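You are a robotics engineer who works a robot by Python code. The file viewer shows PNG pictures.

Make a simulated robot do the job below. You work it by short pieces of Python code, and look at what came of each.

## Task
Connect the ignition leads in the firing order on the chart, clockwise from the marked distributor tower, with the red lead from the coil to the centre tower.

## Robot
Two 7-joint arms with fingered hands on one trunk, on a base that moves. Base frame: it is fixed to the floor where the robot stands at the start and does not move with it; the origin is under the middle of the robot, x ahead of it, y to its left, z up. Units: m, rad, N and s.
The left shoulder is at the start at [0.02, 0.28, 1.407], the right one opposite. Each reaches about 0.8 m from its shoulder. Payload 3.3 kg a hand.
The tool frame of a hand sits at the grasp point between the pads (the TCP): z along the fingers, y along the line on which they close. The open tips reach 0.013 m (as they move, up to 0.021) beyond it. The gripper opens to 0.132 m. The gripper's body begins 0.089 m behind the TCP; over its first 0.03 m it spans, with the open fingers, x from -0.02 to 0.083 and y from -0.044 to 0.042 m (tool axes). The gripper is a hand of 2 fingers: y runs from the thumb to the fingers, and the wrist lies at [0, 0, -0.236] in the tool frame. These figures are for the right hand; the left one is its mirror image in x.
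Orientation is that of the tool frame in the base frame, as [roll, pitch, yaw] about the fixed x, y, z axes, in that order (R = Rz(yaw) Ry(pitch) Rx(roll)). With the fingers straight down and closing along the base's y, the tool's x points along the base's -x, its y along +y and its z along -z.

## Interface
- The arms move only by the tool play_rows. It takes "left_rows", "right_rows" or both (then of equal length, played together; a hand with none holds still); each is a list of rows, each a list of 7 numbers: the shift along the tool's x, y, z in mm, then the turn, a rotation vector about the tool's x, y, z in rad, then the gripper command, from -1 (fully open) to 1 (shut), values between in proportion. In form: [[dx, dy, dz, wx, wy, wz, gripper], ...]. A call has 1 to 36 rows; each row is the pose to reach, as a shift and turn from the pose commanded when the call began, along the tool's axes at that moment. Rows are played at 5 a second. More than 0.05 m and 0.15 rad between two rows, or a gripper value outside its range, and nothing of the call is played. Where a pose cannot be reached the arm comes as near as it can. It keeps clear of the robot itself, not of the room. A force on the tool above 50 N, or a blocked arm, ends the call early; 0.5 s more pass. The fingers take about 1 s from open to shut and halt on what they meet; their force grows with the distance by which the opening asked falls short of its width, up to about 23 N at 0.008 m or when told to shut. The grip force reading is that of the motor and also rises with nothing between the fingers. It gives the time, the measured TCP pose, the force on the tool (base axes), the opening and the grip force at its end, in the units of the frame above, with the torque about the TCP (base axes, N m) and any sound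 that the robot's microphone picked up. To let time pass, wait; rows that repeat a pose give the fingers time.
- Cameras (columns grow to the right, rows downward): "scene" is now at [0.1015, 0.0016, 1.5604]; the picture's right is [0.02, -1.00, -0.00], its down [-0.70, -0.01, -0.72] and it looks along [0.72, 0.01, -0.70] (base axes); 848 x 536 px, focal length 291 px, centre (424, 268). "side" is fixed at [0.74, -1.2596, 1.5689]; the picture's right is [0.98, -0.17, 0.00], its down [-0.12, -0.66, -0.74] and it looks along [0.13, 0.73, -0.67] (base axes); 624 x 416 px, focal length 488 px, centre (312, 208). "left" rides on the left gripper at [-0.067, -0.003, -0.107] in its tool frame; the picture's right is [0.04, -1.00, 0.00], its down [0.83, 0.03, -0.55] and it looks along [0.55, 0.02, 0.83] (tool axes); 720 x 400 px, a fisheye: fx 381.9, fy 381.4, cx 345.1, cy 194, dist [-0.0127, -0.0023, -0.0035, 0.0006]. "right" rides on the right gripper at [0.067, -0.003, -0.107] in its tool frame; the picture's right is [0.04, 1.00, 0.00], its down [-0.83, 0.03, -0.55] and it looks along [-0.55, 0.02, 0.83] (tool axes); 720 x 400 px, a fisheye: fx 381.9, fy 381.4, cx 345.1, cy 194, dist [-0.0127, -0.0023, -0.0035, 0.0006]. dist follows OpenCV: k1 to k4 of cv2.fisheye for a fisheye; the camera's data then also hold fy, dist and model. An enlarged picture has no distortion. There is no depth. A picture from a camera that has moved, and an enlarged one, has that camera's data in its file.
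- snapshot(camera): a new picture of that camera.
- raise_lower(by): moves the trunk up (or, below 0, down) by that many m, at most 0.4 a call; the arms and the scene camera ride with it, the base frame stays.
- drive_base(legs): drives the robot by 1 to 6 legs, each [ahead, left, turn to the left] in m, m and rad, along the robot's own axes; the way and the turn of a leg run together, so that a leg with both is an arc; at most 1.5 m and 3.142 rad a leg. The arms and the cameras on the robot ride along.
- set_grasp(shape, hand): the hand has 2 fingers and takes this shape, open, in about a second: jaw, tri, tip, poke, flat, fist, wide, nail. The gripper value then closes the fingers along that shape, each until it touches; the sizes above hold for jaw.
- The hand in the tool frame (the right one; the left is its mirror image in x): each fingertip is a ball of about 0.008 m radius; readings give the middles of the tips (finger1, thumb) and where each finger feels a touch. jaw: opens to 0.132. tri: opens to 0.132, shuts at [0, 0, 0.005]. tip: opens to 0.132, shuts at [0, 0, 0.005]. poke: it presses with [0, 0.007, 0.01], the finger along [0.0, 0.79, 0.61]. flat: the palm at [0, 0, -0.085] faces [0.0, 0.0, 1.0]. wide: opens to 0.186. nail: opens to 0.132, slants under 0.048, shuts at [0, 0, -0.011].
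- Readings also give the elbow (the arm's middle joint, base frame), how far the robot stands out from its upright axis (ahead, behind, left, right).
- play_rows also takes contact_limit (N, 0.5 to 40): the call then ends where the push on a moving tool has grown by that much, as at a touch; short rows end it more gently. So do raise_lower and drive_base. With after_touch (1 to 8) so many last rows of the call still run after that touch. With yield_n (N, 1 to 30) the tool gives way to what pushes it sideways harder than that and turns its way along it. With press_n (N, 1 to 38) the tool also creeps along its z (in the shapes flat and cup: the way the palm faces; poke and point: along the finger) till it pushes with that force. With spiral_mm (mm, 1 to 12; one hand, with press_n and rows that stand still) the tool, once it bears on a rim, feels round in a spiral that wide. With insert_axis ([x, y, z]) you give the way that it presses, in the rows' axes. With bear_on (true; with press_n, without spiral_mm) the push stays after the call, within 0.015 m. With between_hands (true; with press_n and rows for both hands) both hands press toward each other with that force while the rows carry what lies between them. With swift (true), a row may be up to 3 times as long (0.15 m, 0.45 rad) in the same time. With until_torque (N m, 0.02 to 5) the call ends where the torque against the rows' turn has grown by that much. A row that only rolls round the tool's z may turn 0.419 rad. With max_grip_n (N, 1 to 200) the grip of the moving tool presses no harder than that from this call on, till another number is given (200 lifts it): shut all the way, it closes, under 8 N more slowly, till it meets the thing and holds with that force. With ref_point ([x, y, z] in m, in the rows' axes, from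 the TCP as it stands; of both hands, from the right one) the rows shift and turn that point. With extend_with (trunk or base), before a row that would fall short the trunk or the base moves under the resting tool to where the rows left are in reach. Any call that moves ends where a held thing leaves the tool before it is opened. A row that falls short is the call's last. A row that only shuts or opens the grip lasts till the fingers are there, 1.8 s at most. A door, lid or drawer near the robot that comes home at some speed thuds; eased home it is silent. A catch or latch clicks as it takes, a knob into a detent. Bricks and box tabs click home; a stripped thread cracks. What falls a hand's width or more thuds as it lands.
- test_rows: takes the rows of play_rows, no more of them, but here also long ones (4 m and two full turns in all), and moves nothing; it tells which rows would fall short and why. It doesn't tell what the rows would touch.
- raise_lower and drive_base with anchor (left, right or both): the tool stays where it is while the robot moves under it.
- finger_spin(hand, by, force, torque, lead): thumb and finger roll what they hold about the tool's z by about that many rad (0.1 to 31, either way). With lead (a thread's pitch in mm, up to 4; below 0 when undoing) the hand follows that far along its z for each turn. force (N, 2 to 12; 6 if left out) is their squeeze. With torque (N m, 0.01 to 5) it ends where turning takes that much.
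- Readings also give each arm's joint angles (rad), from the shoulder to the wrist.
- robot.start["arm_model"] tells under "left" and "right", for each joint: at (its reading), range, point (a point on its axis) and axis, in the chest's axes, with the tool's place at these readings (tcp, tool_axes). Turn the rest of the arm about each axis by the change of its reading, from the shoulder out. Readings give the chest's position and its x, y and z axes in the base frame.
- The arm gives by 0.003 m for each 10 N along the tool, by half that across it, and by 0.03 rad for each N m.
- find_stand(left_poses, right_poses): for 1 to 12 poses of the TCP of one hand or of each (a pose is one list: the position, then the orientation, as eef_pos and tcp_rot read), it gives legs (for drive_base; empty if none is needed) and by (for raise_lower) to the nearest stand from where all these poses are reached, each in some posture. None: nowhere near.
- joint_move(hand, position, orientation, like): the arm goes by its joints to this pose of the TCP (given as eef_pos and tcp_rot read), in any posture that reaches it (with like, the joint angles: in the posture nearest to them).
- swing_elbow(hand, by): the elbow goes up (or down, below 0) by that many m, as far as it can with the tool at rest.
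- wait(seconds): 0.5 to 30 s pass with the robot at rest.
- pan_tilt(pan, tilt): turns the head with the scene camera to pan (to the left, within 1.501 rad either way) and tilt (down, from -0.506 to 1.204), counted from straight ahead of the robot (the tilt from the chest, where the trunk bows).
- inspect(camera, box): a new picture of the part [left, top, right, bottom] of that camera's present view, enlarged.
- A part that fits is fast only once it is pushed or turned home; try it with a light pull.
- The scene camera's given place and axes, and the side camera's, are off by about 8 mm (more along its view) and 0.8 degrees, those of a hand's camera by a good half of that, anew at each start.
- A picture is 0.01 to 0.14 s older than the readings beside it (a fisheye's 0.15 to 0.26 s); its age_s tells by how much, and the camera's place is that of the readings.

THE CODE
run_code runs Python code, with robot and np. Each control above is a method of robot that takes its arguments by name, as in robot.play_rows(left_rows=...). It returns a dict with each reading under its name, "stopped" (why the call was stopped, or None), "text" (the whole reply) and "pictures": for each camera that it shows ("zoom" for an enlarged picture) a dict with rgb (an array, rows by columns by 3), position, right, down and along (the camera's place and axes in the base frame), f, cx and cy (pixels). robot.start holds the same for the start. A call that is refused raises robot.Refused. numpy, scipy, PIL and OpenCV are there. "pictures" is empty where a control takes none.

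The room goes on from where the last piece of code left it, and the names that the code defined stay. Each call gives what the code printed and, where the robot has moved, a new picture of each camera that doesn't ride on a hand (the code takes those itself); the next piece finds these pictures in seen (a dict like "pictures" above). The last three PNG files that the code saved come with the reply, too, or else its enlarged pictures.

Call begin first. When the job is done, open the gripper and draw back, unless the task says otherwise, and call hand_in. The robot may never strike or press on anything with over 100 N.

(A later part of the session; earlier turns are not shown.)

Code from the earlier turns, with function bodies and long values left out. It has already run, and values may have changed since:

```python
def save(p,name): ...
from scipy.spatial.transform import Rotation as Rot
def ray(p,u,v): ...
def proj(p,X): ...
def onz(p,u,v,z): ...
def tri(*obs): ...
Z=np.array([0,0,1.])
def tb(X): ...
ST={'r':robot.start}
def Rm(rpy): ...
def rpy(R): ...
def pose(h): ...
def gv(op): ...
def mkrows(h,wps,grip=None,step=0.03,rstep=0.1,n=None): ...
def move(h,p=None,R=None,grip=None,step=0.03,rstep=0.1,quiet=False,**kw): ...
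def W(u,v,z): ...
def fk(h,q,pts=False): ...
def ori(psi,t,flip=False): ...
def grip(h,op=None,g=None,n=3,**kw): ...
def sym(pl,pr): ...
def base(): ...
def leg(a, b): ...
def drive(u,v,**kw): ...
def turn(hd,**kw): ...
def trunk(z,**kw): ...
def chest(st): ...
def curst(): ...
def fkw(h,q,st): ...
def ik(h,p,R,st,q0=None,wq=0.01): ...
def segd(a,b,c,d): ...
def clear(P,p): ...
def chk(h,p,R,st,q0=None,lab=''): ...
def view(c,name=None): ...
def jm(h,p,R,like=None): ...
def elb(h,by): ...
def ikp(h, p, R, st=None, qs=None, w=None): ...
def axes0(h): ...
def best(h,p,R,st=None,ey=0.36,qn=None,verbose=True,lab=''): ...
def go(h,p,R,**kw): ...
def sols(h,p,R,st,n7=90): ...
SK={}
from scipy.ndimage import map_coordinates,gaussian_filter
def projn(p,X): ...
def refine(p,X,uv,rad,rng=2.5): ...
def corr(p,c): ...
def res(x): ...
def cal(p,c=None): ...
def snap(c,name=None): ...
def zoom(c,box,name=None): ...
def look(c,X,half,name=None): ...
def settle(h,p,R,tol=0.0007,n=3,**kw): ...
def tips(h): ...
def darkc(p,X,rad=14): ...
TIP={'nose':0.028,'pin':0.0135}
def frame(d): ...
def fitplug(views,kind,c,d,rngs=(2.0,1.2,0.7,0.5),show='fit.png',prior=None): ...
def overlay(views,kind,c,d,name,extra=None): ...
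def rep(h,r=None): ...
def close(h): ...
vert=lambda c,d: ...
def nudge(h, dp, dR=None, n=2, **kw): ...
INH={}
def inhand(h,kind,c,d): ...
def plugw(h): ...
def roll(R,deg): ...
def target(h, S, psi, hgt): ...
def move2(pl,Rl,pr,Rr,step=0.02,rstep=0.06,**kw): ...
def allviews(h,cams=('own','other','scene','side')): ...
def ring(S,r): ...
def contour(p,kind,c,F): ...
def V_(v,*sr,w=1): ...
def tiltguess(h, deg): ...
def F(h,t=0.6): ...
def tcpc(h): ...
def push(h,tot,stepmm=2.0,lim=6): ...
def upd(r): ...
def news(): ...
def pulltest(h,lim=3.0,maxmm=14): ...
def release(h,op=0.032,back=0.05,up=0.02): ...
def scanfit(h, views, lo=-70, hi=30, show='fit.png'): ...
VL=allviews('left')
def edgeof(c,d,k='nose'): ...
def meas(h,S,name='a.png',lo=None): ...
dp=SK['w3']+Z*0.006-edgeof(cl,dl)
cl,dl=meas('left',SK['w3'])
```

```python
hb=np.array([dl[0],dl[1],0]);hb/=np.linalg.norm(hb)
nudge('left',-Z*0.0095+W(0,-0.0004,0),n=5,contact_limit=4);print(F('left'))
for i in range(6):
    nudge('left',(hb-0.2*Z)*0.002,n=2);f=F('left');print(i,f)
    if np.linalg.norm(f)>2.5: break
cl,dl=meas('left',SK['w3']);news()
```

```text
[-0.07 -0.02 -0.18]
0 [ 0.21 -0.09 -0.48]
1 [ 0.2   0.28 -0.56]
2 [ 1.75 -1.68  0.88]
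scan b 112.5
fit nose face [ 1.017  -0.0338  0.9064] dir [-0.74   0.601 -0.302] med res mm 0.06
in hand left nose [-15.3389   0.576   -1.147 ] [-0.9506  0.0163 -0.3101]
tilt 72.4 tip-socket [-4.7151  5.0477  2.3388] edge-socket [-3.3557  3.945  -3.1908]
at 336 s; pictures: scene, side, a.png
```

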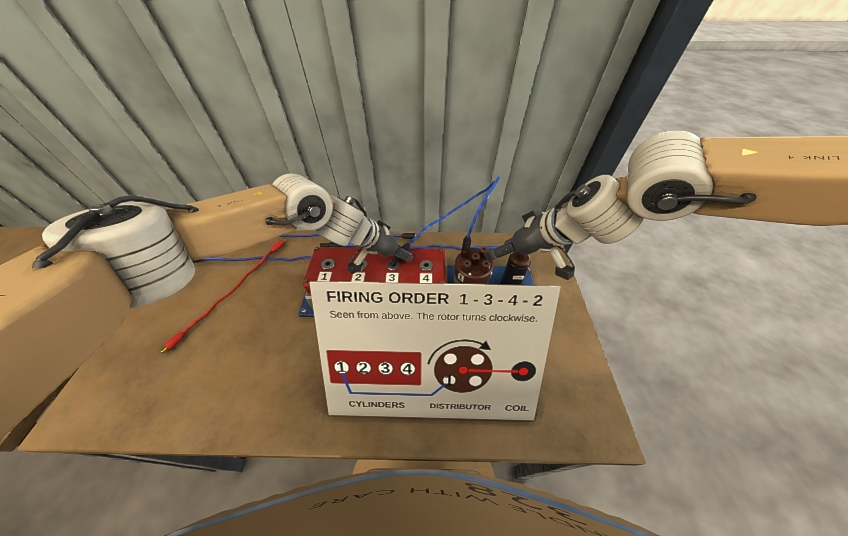

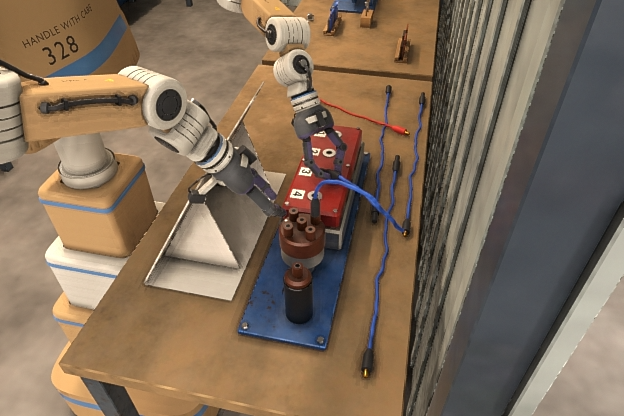

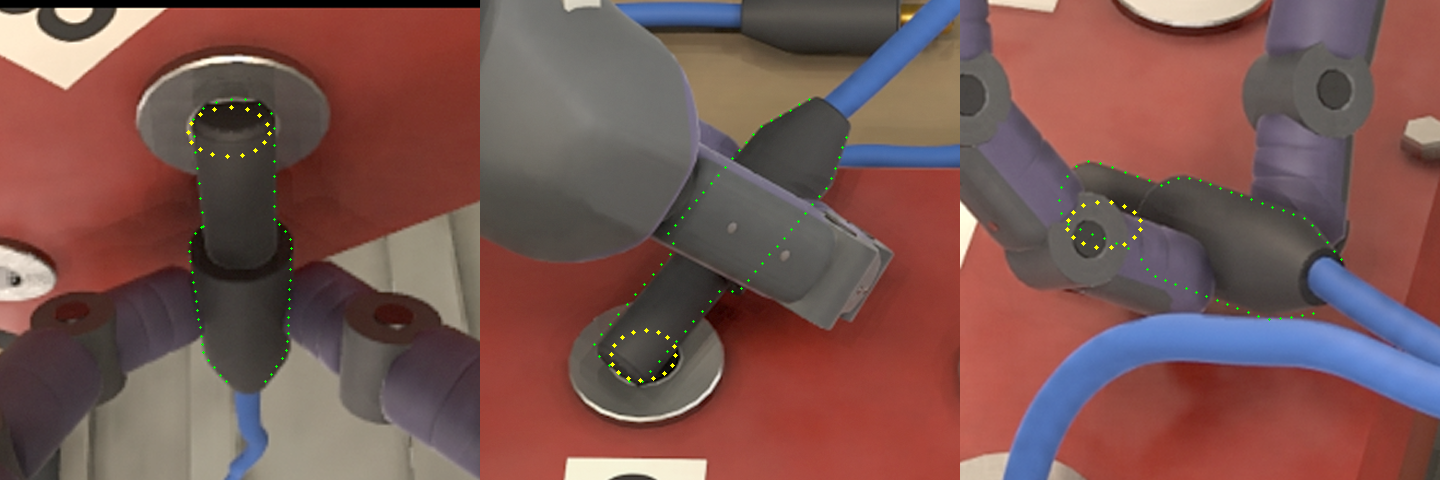

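```python
def vault(h,Q,hb,to_deg,ft=3.0,dstep=7):
    for i in range(20):
        P=tcpc(h)+pose(h)[1]@np.array([0,0,0.0035]);r=P-Q;a=-(r@hb);ang=np.degrees(np.arctan2(a,r[2]));L=np.hypot(a,r[2])
        rad=(-hb*a+Z*r[2])/L
        fw=np.array(upd(robot.wait(seconds=0.5))[h+'_mean force']);fa=fw@rad
        print('  ang %.1f L %.1f fa %.2f'%(ang,L*1000,fa),'F',tb(fw).round(2))
        if ang<=to_deg+1: break
        if fa<0.5 and i>1 and lastfa<0.5: print('lost contact');break
        lastfa=fa
        an=np.radians(max(ang-dstep,to_deg));L2=L-np.clip((ft-fa)*0.0005,-0.0012,0.0012)
        nudge(h,(-hb*np.sin(an)+Z*np.cos(an))*L2-rad*L,n=2)
Q=SK['w3']+hb*0.0065
vault('left',Q,hb,35)
cl,dl=meas('left',SK['w3']);news()
```

```text
ang 67.9 L 44.2 fa 2.82 F [ 2.29 -1.6   0.63]
  ang 60.8 L 44.4 fa 2.16 F [ 2.32 -1.67 -0.69]
  ang 53.0 L 44.9 fa -0.20 F [ 0.11  0.15 -0.32]
  ang 46.8 L 42.5 fa -0.23 F [ 0.09  0.   -0.4 ]
lost contact
scan b 102.5
fit nose face [ 1.0083 -0.027   0.9182] dir [-0.735  0.588 -0.339] med res mm 0.07
in hand left nose [-15.6712   0.344    0.312 ] [-0.9616  0.0207 -0.2735]
tilt 70.2 tip-socket [-13.2757  11.4694  13.1075] edge-socket [-11.7406  10.2419   7.6507]
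at 340 s; pictures: scene, side, a.png
```

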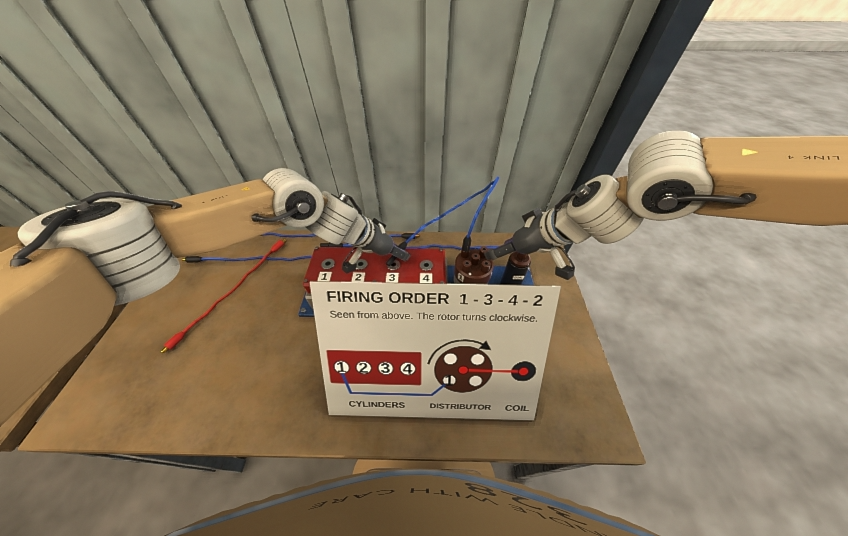

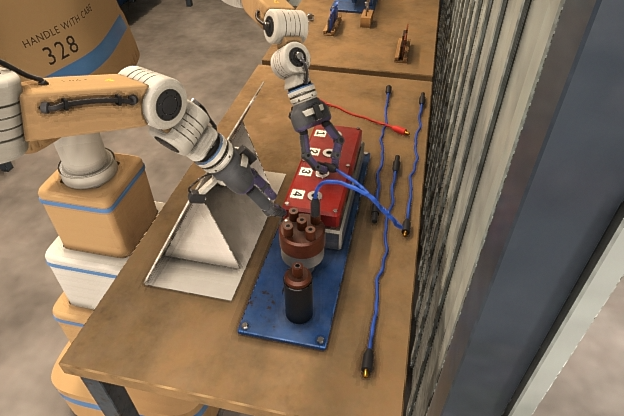

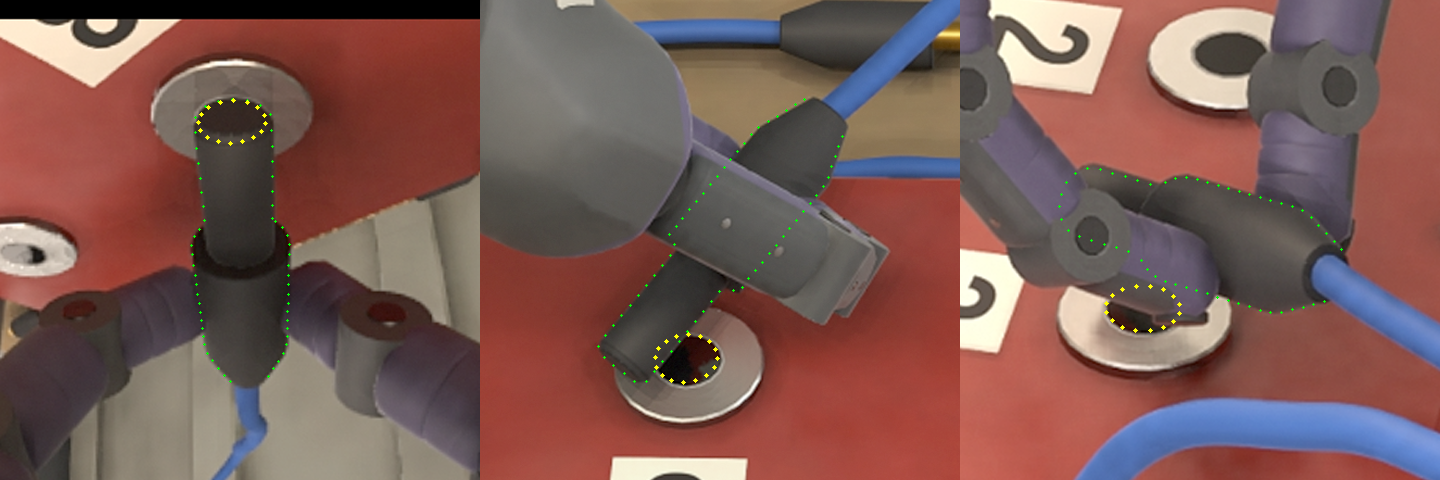

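```python
def plant(h,S,c,d,k='nose'):
    hb=np.array([d[0],d[1],0]);hb/=np.linalg.norm(hb)
    dp=S-Z*0.0028+hb*0.002-edgeof(c,d,k)
    nudge(h,dp*[1,1,0],n=3);nudge(h,dp*[0,0,1],n=5,contact_limit=4);print(F(h))
    for i in range(9):
        nudge(h,(hb-0.3*Z)*0.0015,n=2);f=F(h);print(i,f)
        if np.linalg.norm(f)>6.5: break
    return hb
def vault(h,Q,hb,to_deg,ft=8.0,dstep=4):
    for i in range(30):
        P=tcpc(h)+pose(h)[1]@np.array([0,0,0.0035]);r=P-Q;a=-(r@hb);ang=np.degrees(np.arctan2(a,r[2]));L=np.hypot(a,r[2])
        rad=(-hb*a+Z*r[2])/L;tan=(hb*r[2]+Z*a)/L
        fw=np.array(upd(robot.wait(seconds=0.5))[h+'_mean force'])+Z*0.3;fa=fw@rad
        print('  ang %.1f L %.1f fa %.2f ftan %.2f'%(ang,L*1000,fa,fw@tan),'gf',ST['r'][h+'_finger_force'],'op',ST['r'][h+'_opening'])
        if ang<=to_deg+1: break
        if fa<0.8: print('lost contact');break
        an=np.radians(max(ang-dstep,to_deg));L2=L-np.clip((ft-fa)*0.0005,-0.0012,0.0012)
        nudge(h,(-hb*np.sin(an)+Z*np.cos(an))*L2-rad*L,n=2)
hb=plant('left',SK['w3'],cl,dl)
vault('left',Q,hb,45)
cl,dl=meas('left',SK['w3']);news()
```

```text
[ 0.13 -0.37 -0.37]
0 [ 0.18 -0.21 -0.51]
1 [ 0.35  0.13 -0.41]
2 [ 2.22 -1.69  0.96]
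3 [ 4.69 -3.35  2.2 ]
4 [ 5.39 -5.01  2.83]
  ang 65.1 L 44.7 fa 8.26 ftan -0.28 gf 23.1 op 0.0181
  ang 61.1 L 44.0 fa 7.02 ftan -0.97 gf 23.0 op 0.0181
  ang 57.2 L 44.6 fa 8.41 ftan -1.44 gf 23.1 op 0.0181
  ang 53.5 L 43.8 fa 7.86 ftan -2.35 gf 22.9 op 0.0181
  ang 51.5 L 43.5 fa 8.29 ftan -3.04 gf 22.9 op 0.0181
  ang 45.4 L 44.8 fa 6.06 ftan -3.22 gf 22.4 op 0.0181
scan b 85.0
fit nose face [ 1.0111 -0.0308  0.9163] dir [-0.598  0.495 -0.631] med res mm 0.06
in hand left nose [-14.7391   0.5329   6.2544] [-0.9983  0.0039  0.0577]
tilt 50.9 tip-socket [-6.6641  5.079   3.0314] edge-socket [-3.8449  2.746  -1.4685]
at 357 s; pictures: scene, side, a.png
```

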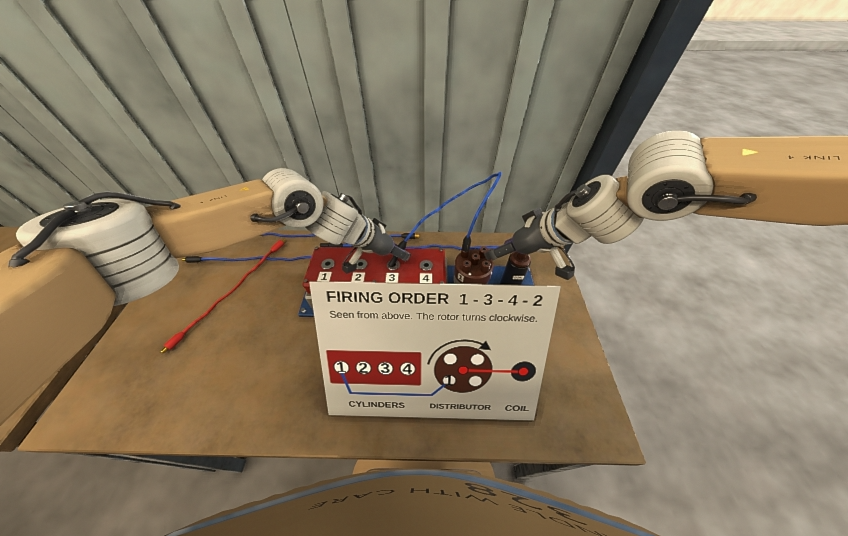

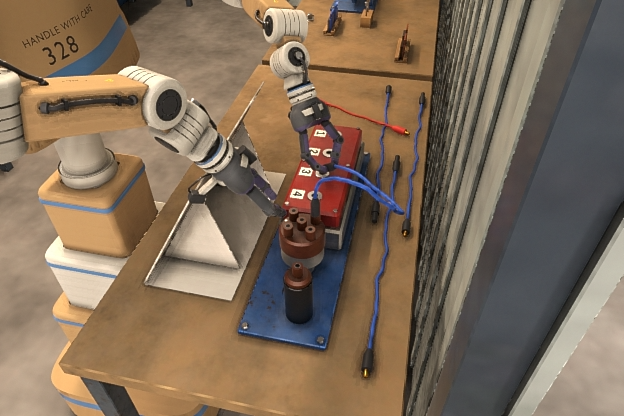

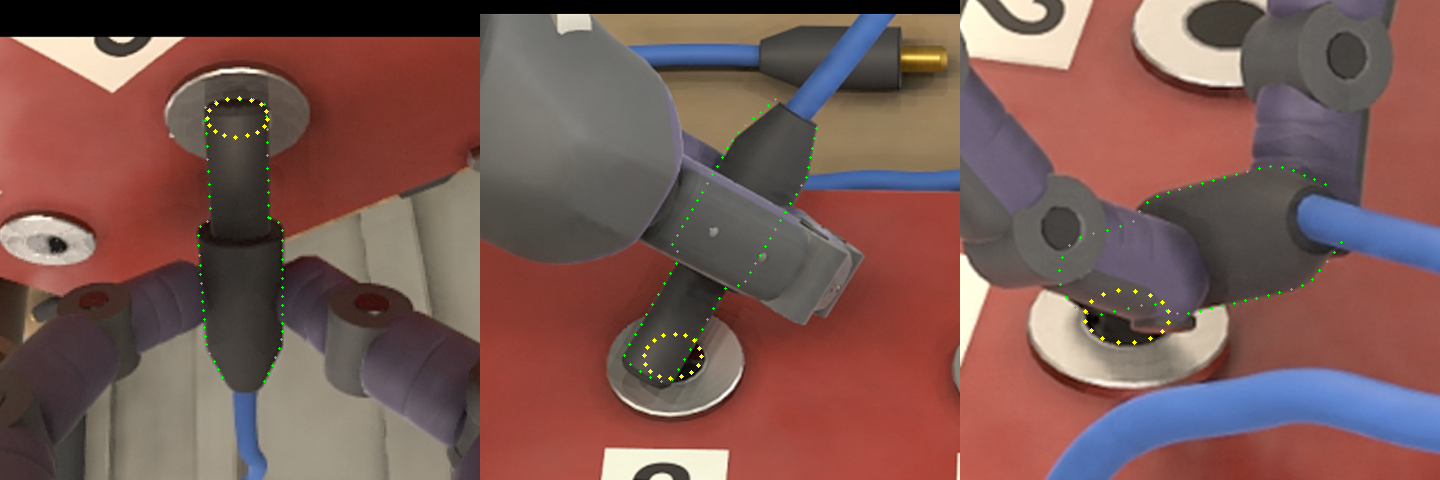

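```python
nudge('left',-dl*0.012,n=4);print(F('left',1.0))
cl,dl=meas('left',SK['w3'])
print(ST['r'].get('left_touch'),ST['r']['left_fingertips'],ST['r']['left_finger_force'],ST['r']['left_opening'])
upd(robot.wait(seconds=6))
cl,dl=meas('left',SK['w3']);news()
```

```text
[ 0.16 -0.35 -0.53]
scan b 102.5
fit nose face [ 1.0125 -0.032   0.9251] dir [-0.721  0.583 -0.376] med res mm 0.04
in hand left nose [-15.9109   0.8189   0.4977] [-0.974   0.0148 -0.226 ]
tilt 67.9 tip-socket [-8.6816  6.3302 19.0186] edge-socket [-6.9881  4.9604 13.6431]
[[0.0, 0.0092, 0.004], [0.0003, -0.0094, 0.0032]] [[0.0004, 0.014, 0.0041], [-0.0002, -0.0152, 0.0028]] 22.8 0.0181
scan b 100.0
fit nose face [ 1.0122 -0.0323  0.9251] dir [-0.722  0.581 -0.376] med res mm 0.06
in hand left nose [-15.9695   1.2441   0.4717] [-0.974   0.0173 -0.2257]
tilt 67.9 tip-socket [-9.0447  5.9881 19.0002] edge-socket [-7.3464  4.622  13.6253]
at 365 s; pictures: scene, side, a.png
```

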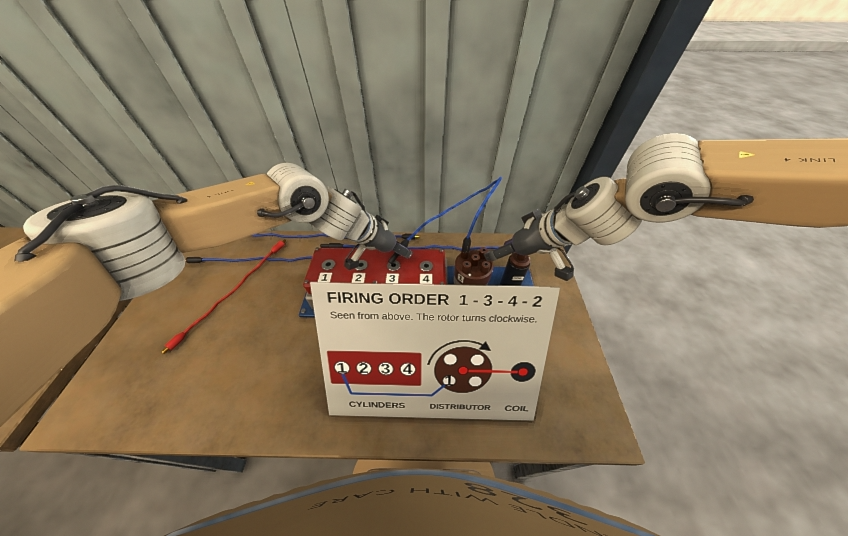

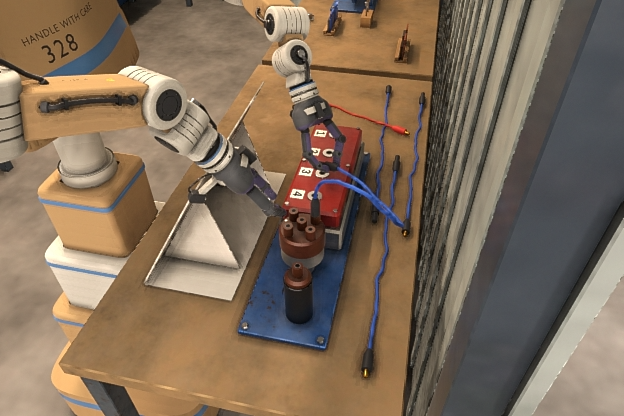

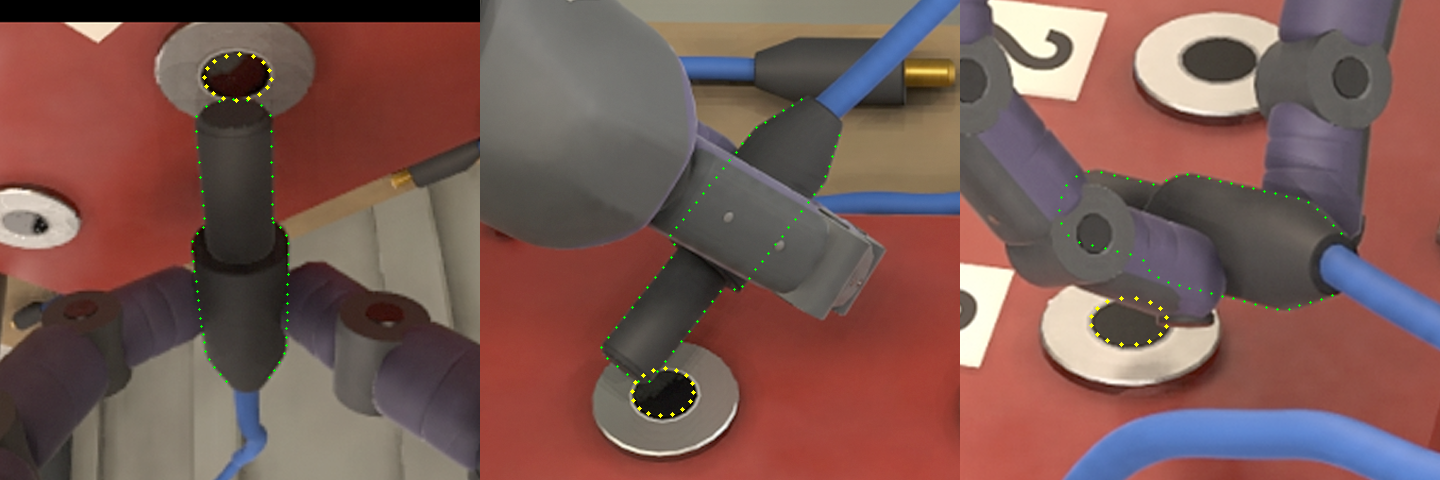

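```python
def TQ(h,n=12):
    T=[];Fs=[]
    for i in range(n):
        r=upd(robot.wait(seconds=0.5));T.append(r[h+'_ft_torque']);Fs.append(r[h+'_mean force'])
    R=pose(h)[1];print('torque tool',(R.T@np.mean(T,0)).round(3),'+-',(np.std(T,0)/np.sqrt(n)).round(3),'F',tb(np.mean(Fs,0)).round(2))
TQ('left')
nudge('left',Z*0.04,n=4)
Rl=pose('left')[1];nudge('left',[0,0,0],Rl[:,1]*np.radians(15),n=6);rep('left')
TQ('left')
cl,dl=meas('left',SK['w3']);news()
```

```text
torque tool [-0.002 -0.03   0.005] +- [0.007 0.005 0.007] F [ 0.03 -0.05 -0.38]
left t 374.0 tb [ 1.0245 -0.0394  0.9761] z_t [ 0.59 -0.49 -0.64] F [ 1.2 -0.7 -0.2] op 0.0182 gf 23.1 elb [0.73  0.278 1.205] q [ 1.24  0.45 -1.53  1.44 -0.48 -0.38 -0.07] STOP: None
torque tool [-0.001 -0.028 -0.006] +- [0.006 0.006 0.008] F [ 0.23  0.17 -0.27]
scan b 107.5
fit nose face [ 1.0164 -0.0342  0.9631] dir [-0.631  0.503 -0.59 ] med res mm 0.06
in hand left nose [-15.6574   1.0665   0.9019] [-0.9704  0.0172 -0.241 ]
tilt 53.8 tip-socket [-2.3123  1.8942 50.9675] edge-socket [ 0.3665 -0.2383 46.286 ]
at 380 s; pictures: scene, side, a.png
```

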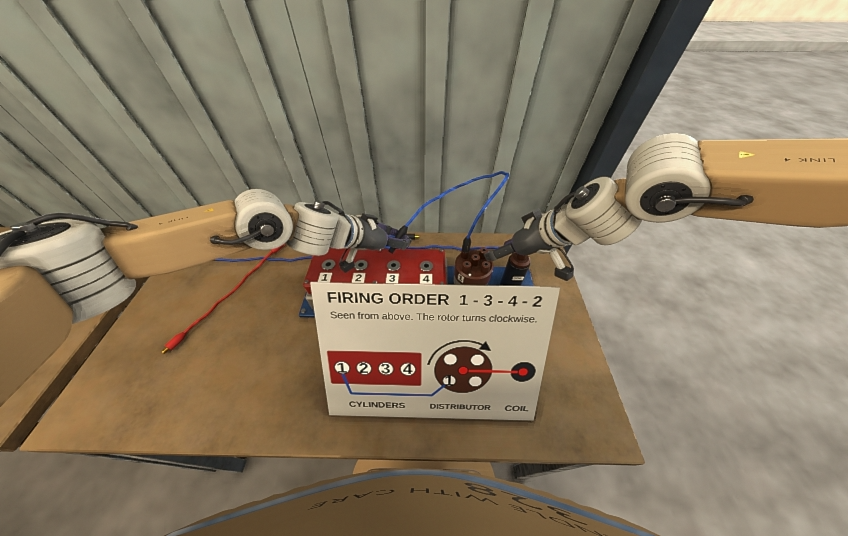

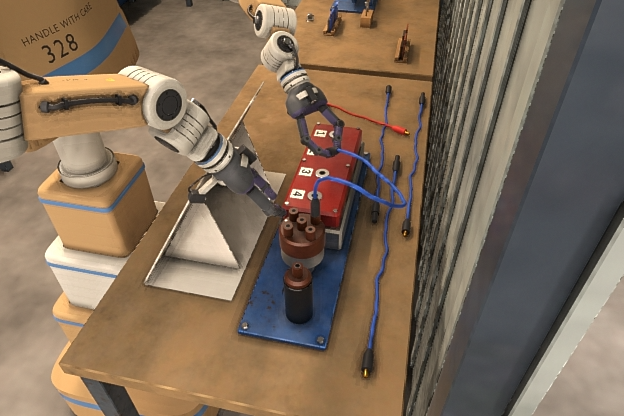

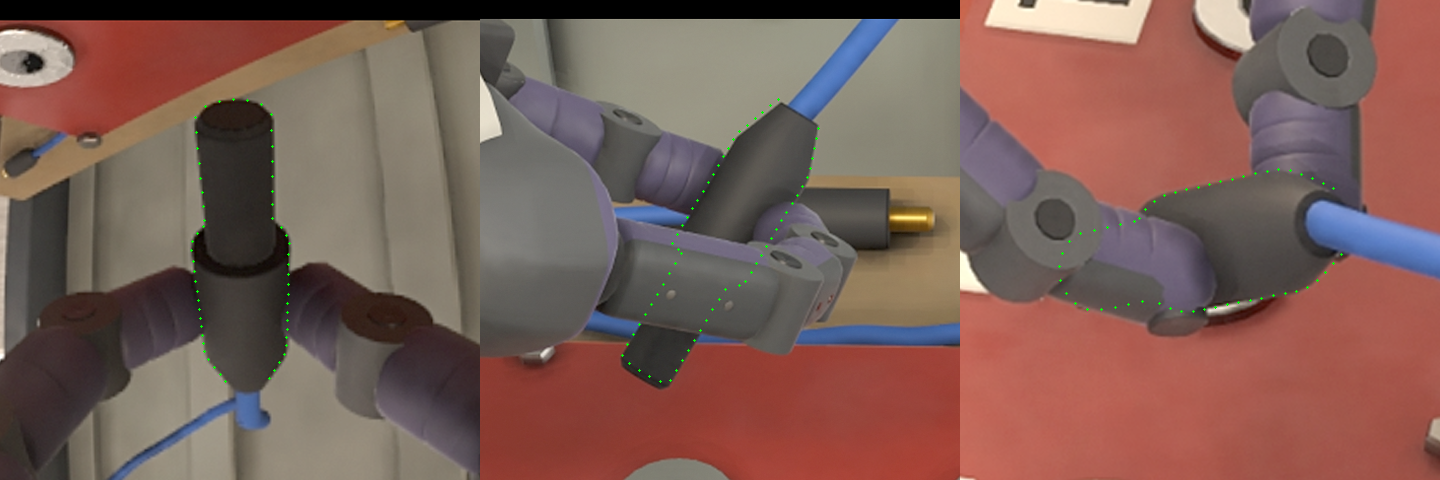

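```python
nudge('left',[0,0,0],-Z*np.radians(20),n=6);rep('left')
upd(robot.wait(seconds=1))
cl,dl=meas('left',SK['w3'])
dp=SK['w3']+Z*0.006-edgeof(cl,dl);nudge('left',dp*[1,1,0],n=3);nudge('left',dp*[0,0,1],n=6,contact_limit=4);rep('left');F('left')
cl,dl=meas('left',SK['w3']);news()
```

```text
left t 382.3 tb [ 1.0246 -0.0406  0.9761] z_t [ 0.38 -0.67 -0.64] F [0.3 0.3 0.2] op 0.0182 gf 23.1 elb [0.739 0.272 1.221] q [ 1.3   0.42 -1.58  1.17 -0.53  0.13 -0.35] STOP: None
scan b 115.0
fit nose face [ 1.0183 -0.0299  0.9644] dir [-0.433  0.748 -0.504] med res mm 0.04
in hand left nose [-16.9165   0.2322  -2.1441] [-0.9387  0.0041 -0.3448]
tilt 59.8 tip-socket [ 5.1453 13.0286 54.7161] edge-socket [ 6.6097 10.5004 49.7057]
left t 388.9 tb [ 1.0164 -0.0501  0.9311] z_t [ 0.38 -0.67 -0.64] F [ 0.7  0.5 -0.8] op 0.0182 gf 22.9 elb [0.734 0.257 1.192] q [ 1.21  0.36 -1.6   1.09 -0.45  0.13 -0.41] STOP: None
scan b 117.5
fit nose face [ 1.0102 -0.0406  0.9207] dir [-0.45   0.752 -0.481] med res mm 0.03
in hand left nose [-15.1921   0.6426  -2.2654] [-0.9293  0.0162 -0.3689]
tilt 61.2 tip-socket [-3.3738  2.5042 11.6553] edge-socket [-1.942   0.1088  6.5708]
at 389 s; pictures: scene, side, a.png
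```

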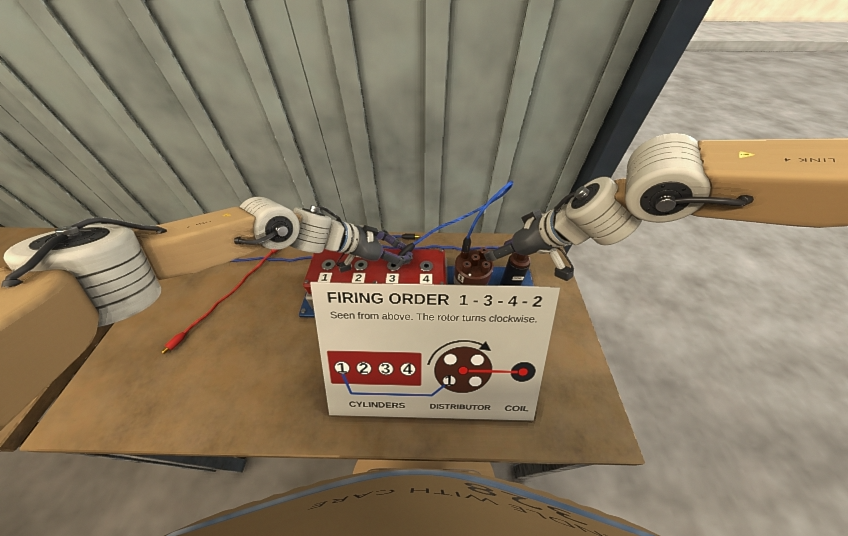

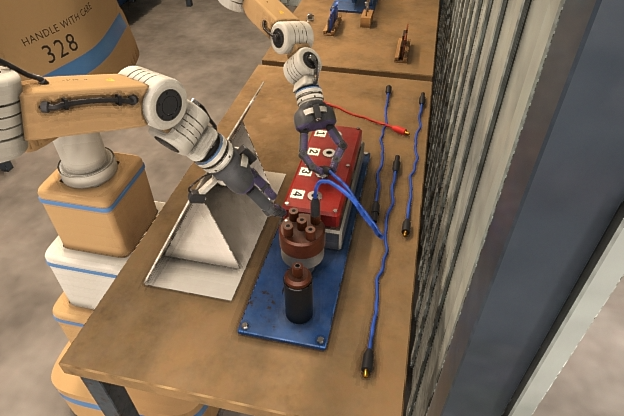

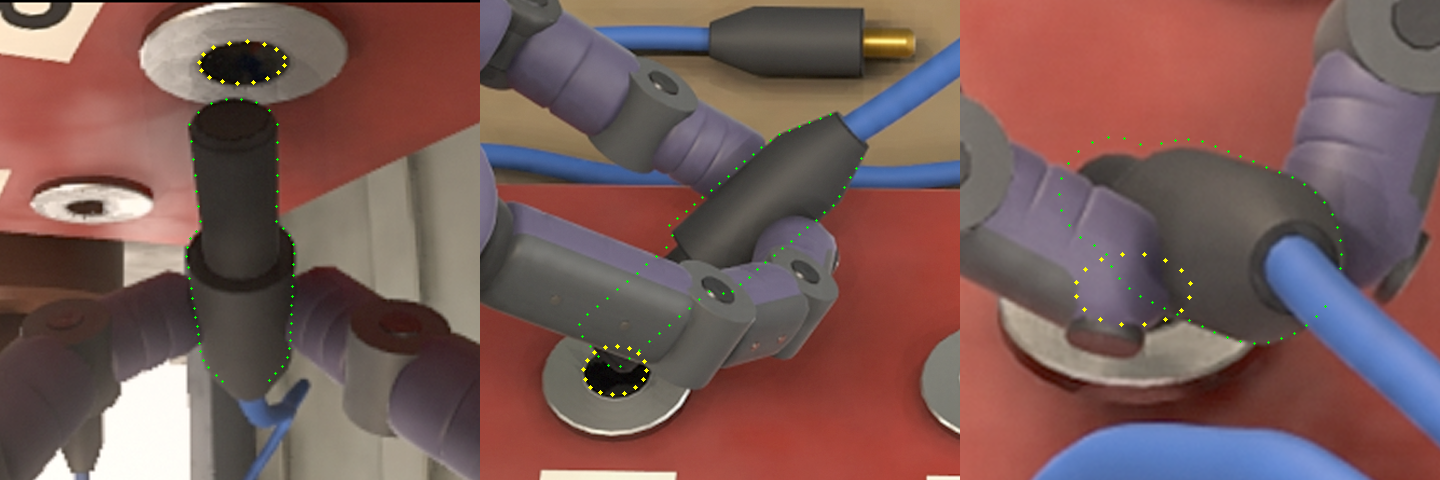

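```python
def vault(h,Q,hb,to_deg,ft=6.0,dstep=4,nt=4):
    for i in range(30):
        P=tcpc(h)+pose(h)[1]@np.array([0,0,0.0035]);r=P-Q;a=-(r@hb);ang=np.degrees(np.arctan2(a,r[2]));L=np.hypot(a,r[2])
        rad=(-hb*a+Z*r[2])/L;tan=(hb*r[2]+Z*a)/L
        rs=[upd(robot.wait(seconds=0.5)) for k in range(nt)];R=pose(h)[1]
        fw=np.mean([r[h+'_mean force'] for r in rs],0);T=np.mean([r[h+'_ft_torque'] for r in rs],0)-np.cross(R[:,2]*0.0035,fw);fw=fw+Z*0.3;fa=fw@rad
        print('  ang %.1f L %.1f fa %.2f ftan %.2f Ty %.3f'%(ang,L*1000,fa,fw@tan,T@R[:,1]),'gf',ST['r'][h+'_finger_force'],'op',ST['r'][h+'_opening'],ST['r'].get(h+'_touch'))
        if ang<=to_deg+1: break
        if fa<0.8: print('lost contact');break
        an=np.radians(max(ang-dstep,to_deg));L2=L-np.clip((ft-fa)*0.0005,-0.0012,0.0012)
        nudge(h,(-hb*np.sin(an)+Z*np.cos(an))*L2-rad*L,n=2)
hb=plant('left',SK['w3']+W(0.0008,0,-0.0007),cl,dl);Q=SK['w3']+hb*0.0065
vault('left',Q,hb,44)
cl,dl=meas('left',SK['w3']);news()
```

```text
[-0.41 -0.06 -0.32]
0 [-0.16  0.04 -0.37]
1 [ 0.19 -0.7  -0.48]
2 [ 1.08 -2.31  1.24]
3 [ 2.35 -3.16  1.87]
4 [ 3.33 -5.16  3.32]
  ang 57.4 L 46.4 fa 7.22 ftan -0.18 Ty -0.022 gf 22.7 op 0.0181 [[-0.0003, 0.0086, 0.0046], [-0.0001, -0.0088, 0.0028]]
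  ang 52.2 L 45.1 fa 6.47 ftan -1.34 Ty 0.044 gf 23.3 op 0.0181 [[-0.0006, 0.0091, 0.0045], [0.0006, -0.0087, 0.0033]]
  ang 49.1 L 44.3 fa 5.94 ftan -2.04 Ty 0.063 gf 22.8 op 0.0179 [[0.0001, 0.0088, 0.0044], [-0.0001, -0.0095, 0.0026]]
  ang 46.0 L 45.5 fa 4.66 ftan -2.67 Ty 0.069 gf 22.8 op 0.018 [[-0.0002, 0.0089, 0.0033], [0.0004, -0.009, 0.0032]]
  ang 44.0 L 44.9 fa 6.01 ftan -3.03 Ty 0.099 gf 22.9 op 0.018 [[0.0003, 0.0099, 0.0035], [-0.0008, -0.0089, 0.0033]]
scan b 102.5
fit nose face [ 1.0083 -0.0314  0.9173] dir [-0.361  0.669 -0.65 ] med res mm 0.04
in hand left nose [-16.1656  -0.898    1.4096] [-0.9833 -0.0171 -0.1814]
tilt 49.5 tip-socket [-2.8497  9.3801  3.4458] edge-socket [-1.0578  6.0639 -0.9624]
at 412 s; pictures: scene, side, a.png
```

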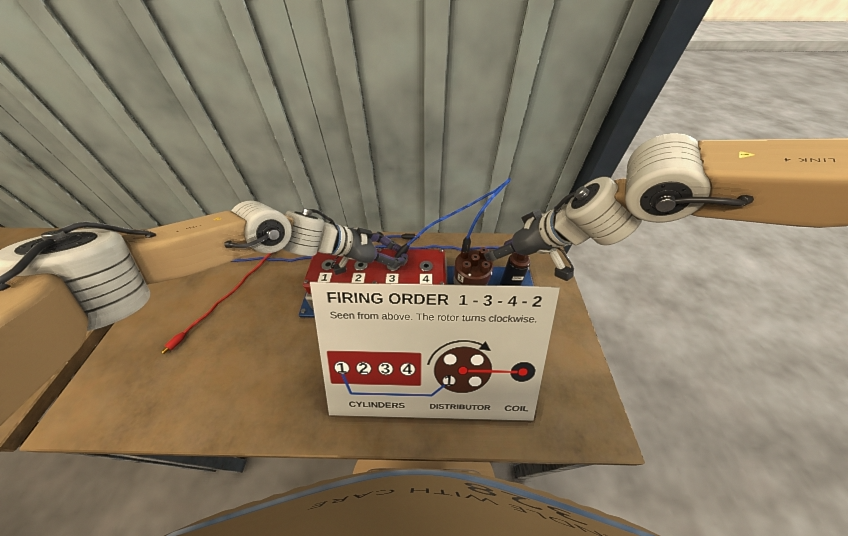

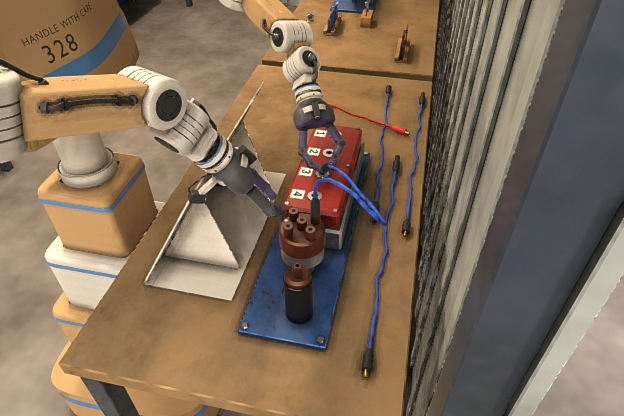

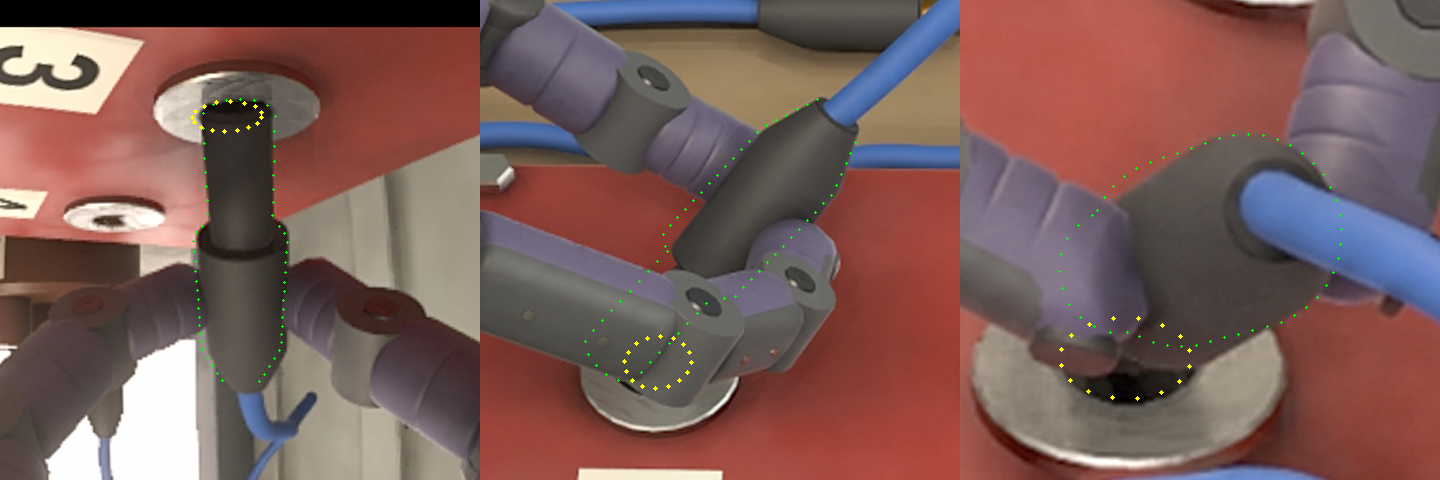

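```python
def squeeze(h,n,k=5):
    r=upd(robot.play_rows(**{h+'_rows':[[0,0,0,0,0,0,1.0]]*k},max_grip_n=n));print('squeeze',n,'gf',r[h+'_finger_force'],'op',r[h+'_opening'],r['stopped']);news()
for n in (15,10):
    squeeze('left',n);vault('left',Q,hb,90)
```

```text
squeeze 15 gf 15.1 op 0.0179 None
  ang 43.6 L 44.8 fa 5.83 ftan -2.41 Ty 0.059 gf 15.3 op 0.0179 [[-0.0003, 0.0091, 0.0043], [0.0005, -0.0095, 0.0039]]
squeeze 10 gf 9.9 op 0.0176 None
  ang 43.4 L 44.0 fa 5.43 ftan -1.45 Ty 0.045 gf 9.9 op 0.0182 [[-0.0002, 0.0087, 0.0043], [0.0004, -0.0094, 0.004]]
at 418 s; pictures: scene, side
```

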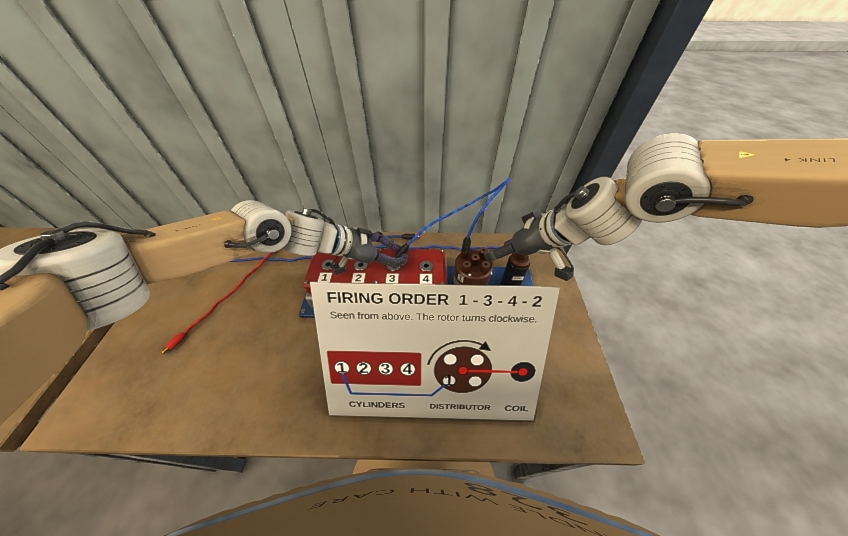

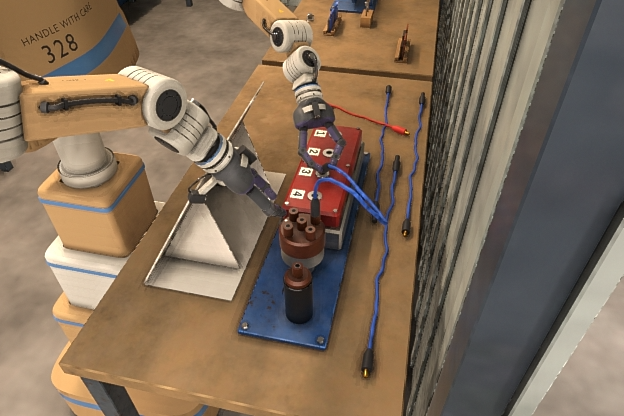

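```python
vault('left',Q,hb,20,ft=5.5,dstep=4,nt=3)
cl,dl=meas('left',SK['w3']);news()
```

```text
ang 43.2 L 44.0 fa 5.28 ftan -1.37 Ty 0.021 gf 10.1 op 0.0182 [[-0.0008, 0.009, 0.0038], [0.0003, -0.0092, 0.0041]]
  ang 37.5 L 44.5 fa 4.67 ftan -1.69 Ty 0.048 gf 10.5 op 0.0182 [[-0.0001, 0.0094, 0.0032], [-0.0006, -0.0091, 0.0041]]
  ang 34.0 L 43.7 fa 4.64 ftan -1.62 Ty 0.049 gf 9.8 op 0.0182 [[-0.0004, 0.0083, 0.0044], [0.0009, -0.0091, 0.0044]]
  ang 29.1 L 44.0 fa 5.25 ftan -1.62 Ty 0.035 gf 10.0 op 0.0182 [[0.0001, 0.0088, 0.0034], [-0.0005, -0.0091, 0.0029]]
  ang 24.6 L 43.4 fa 4.90 ftan -1.67 Ty 0.041 gf 9.7 op 0.0182 [[0.0002, 0.0089, 0.0037], [0.0002, -0.0099, 0.0032]]
  ang 20.8 L 42.8 fa 4.63 ftan -1.57 Ty 0.037 gf 10.1 op 0.0182 [[0.0005, 0.0086, 0.0046], [-0.0004, -0.009, 0.0031]]
scan b 75.0
fit nose face [ 1.0036 -0.025   0.9214] dir [-0.224  0.338 -0.914] med res mm 0.06
in hand left nose [-15.4106  -0.7182   8.8208] [-0.9645  0.0276  0.2625]
tilt 23.9 tip-socket [-3.6738  6.5353  0.1814] edge-socket [-0.7438  2.118  -2.1729]
at 431 s; pictures: scene, side, a.png
```

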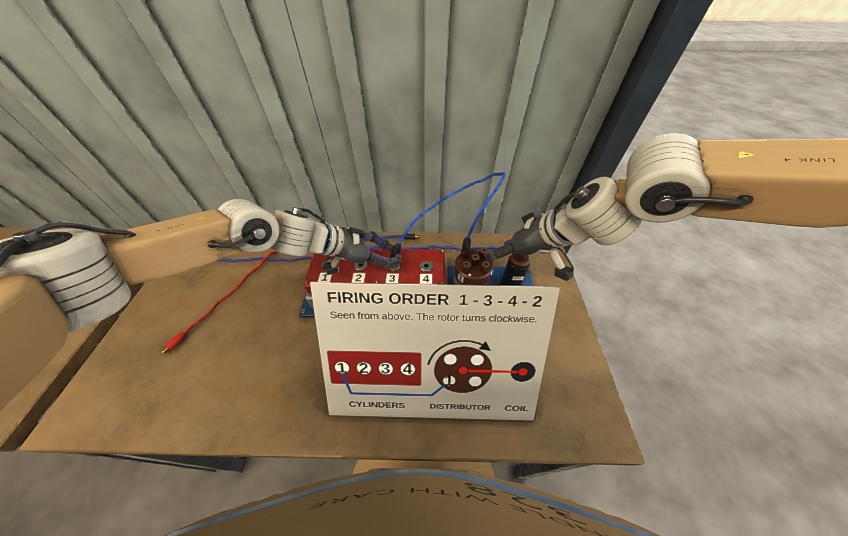

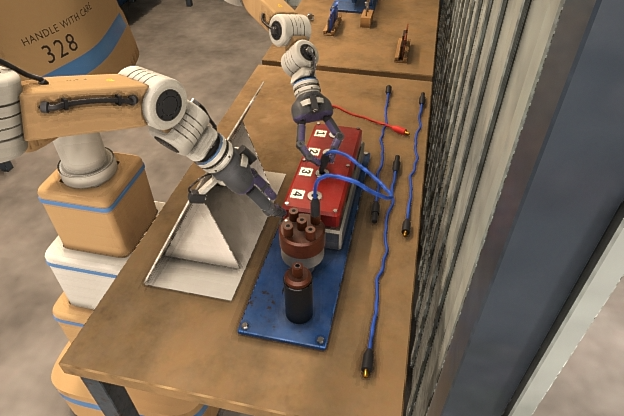

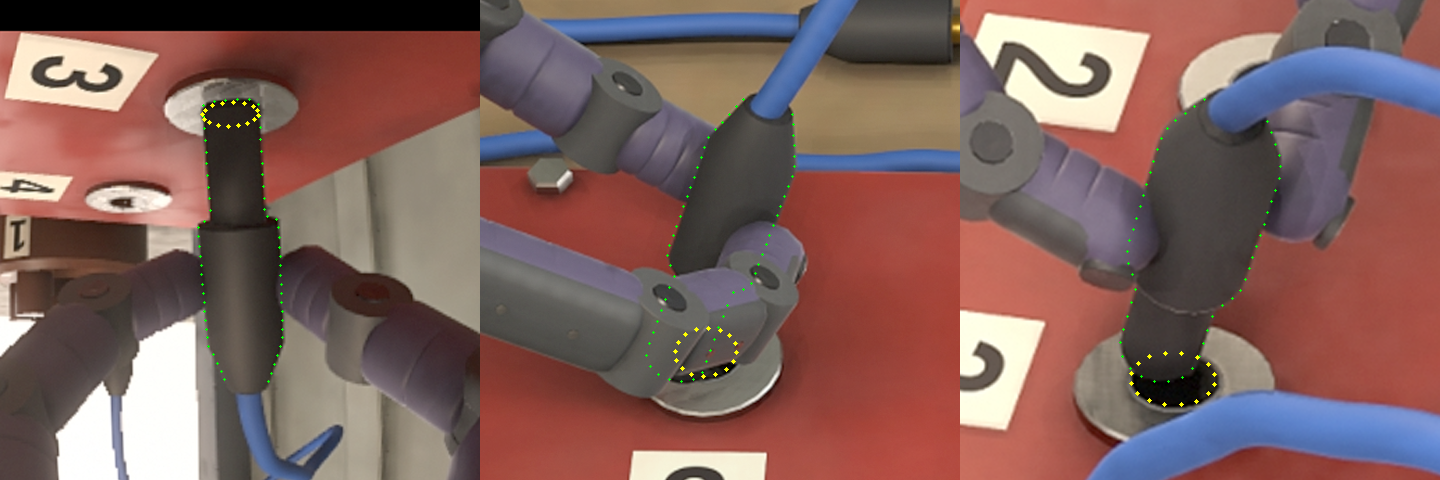

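```python
def pitch(h,deg):
    R=pose(h)[1];w=R[:,1]*np.radians(deg);R2=Rot.from_rotvec(w).as_matrix()@R
    nudge(h,(R[:,2]-R2[:,2])*0.0035,w,n=3)
for i in range(5):
    pitch('left',-5);vault('left',Q,hb,90,nt=2)
rep('left')
vault('left',Q,hb,6,ft=5.5,dstep=4,nt=2)
cl,dl=meas('left',SK['w3']);news()
```

```text
ang 21.9 L 42.0 fa 4.57 ftan -1.78 Ty 0.063 gf 10.2 op 0.0182 [[-0.0008, 0.0091, 0.0045], [0.0004, -0.0091, 0.0024]]
  ang 22.1 L 43.0 fa 5.25 ftan -1.93 Ty 0.026 gf 9.9 op 0.0183 [[0.0, 0.0092, 0.0042], [0.0006, -0.0093, 0.0034]]
  ang 19.6 L 42.8 fa 5.32 ftan -1.62 Ty 0.035 gf 10.0 op 0.0178 [[0.0, 0.0076, 0.004], [0.0005, -0.0089, 0.0042]]
  ang 19.6 L 42.2 fa 5.15 ftan -1.93 Ty 0.059 gf 10.1 op 0.0177 [[-0.0007, 0.0073, 0.0039], [-0.0003, -0.0099, 0.0037]]
  ang 22.9 L 42.2 fa 3.59 ftan -1.59 Ty 0.020 gf 10.2 op 0.0178 [[0.0003, 0.0093, 0.0035], [0.0001, -0.0106, 0.0042]]
left t 441.1 tb [ 1.0051 -0.0267  0.9369] z_t [ 0.22 -0.38 -0.9 ] F [ 1.5 -3.   3.4] op 0.0178 gf 10.2 elb [0.762 0.184 1.256] q [ 1.46  0.12 -1.74  0.83 -0.93  0.17 -0.29] STOP: None
   >> left_mean force: [0.19, -2.95, 2.24]
  ang 22.7 L 42.4 fa 3.52 ftan -1.61 Ty 0.049 gf 9.7 op 0.0178 [[-0.0007, 0.0089, 0.0044], [-0.0004, -0.0099, 0.0038]]
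  ang 19.3 L 41.5 fa 5.81 ftan -1.88 Ty 0.056 gf 9.6 op 0.0177 [[-0.0003, 0.0091, 0.0039], [0.0002, -0.009, 0.0031]]
  ang 14.9 L 41.4 fa 4.72 ftan -1.91 Ty 0.030 gf 9.9 op 0.0177 [[0.0, 0.0093, 0.0036], [0.0001, -0.009, 0.0028]]
  ang 8.9 L 41.2 fa 5.32 ftan -1.80 Ty 0.059 gf 9.5 op 0.0177 [[-0.0003, 0.0095, 0.004], [-0.0005, -0.0089, 0.0034]]
  ang 4.9 L 41.6 fa 4.89 ftan -2.01 Ty 0.040 gf 9.7 op 0.0177 [[-0.0001, 0.009, 0.0043], [-0.0002, -0.0092, 0.0035]]
scan b 35.0
fit nose face [ 0.9979 -0.0187  0.9228] dir [-0.148  0.171 -0.974] med res mm 0.03
in hand left nose [-6.8457  1.1699 15.4437] [-0.6212  0.0415  0.7825]
tilt 13.1 tip-socket [-7.2552  8.1291 -0.0667] edge-socket [-3.5663  3.8497 -1.3775]
at 449 s; pictures: scene, side, a.png
```

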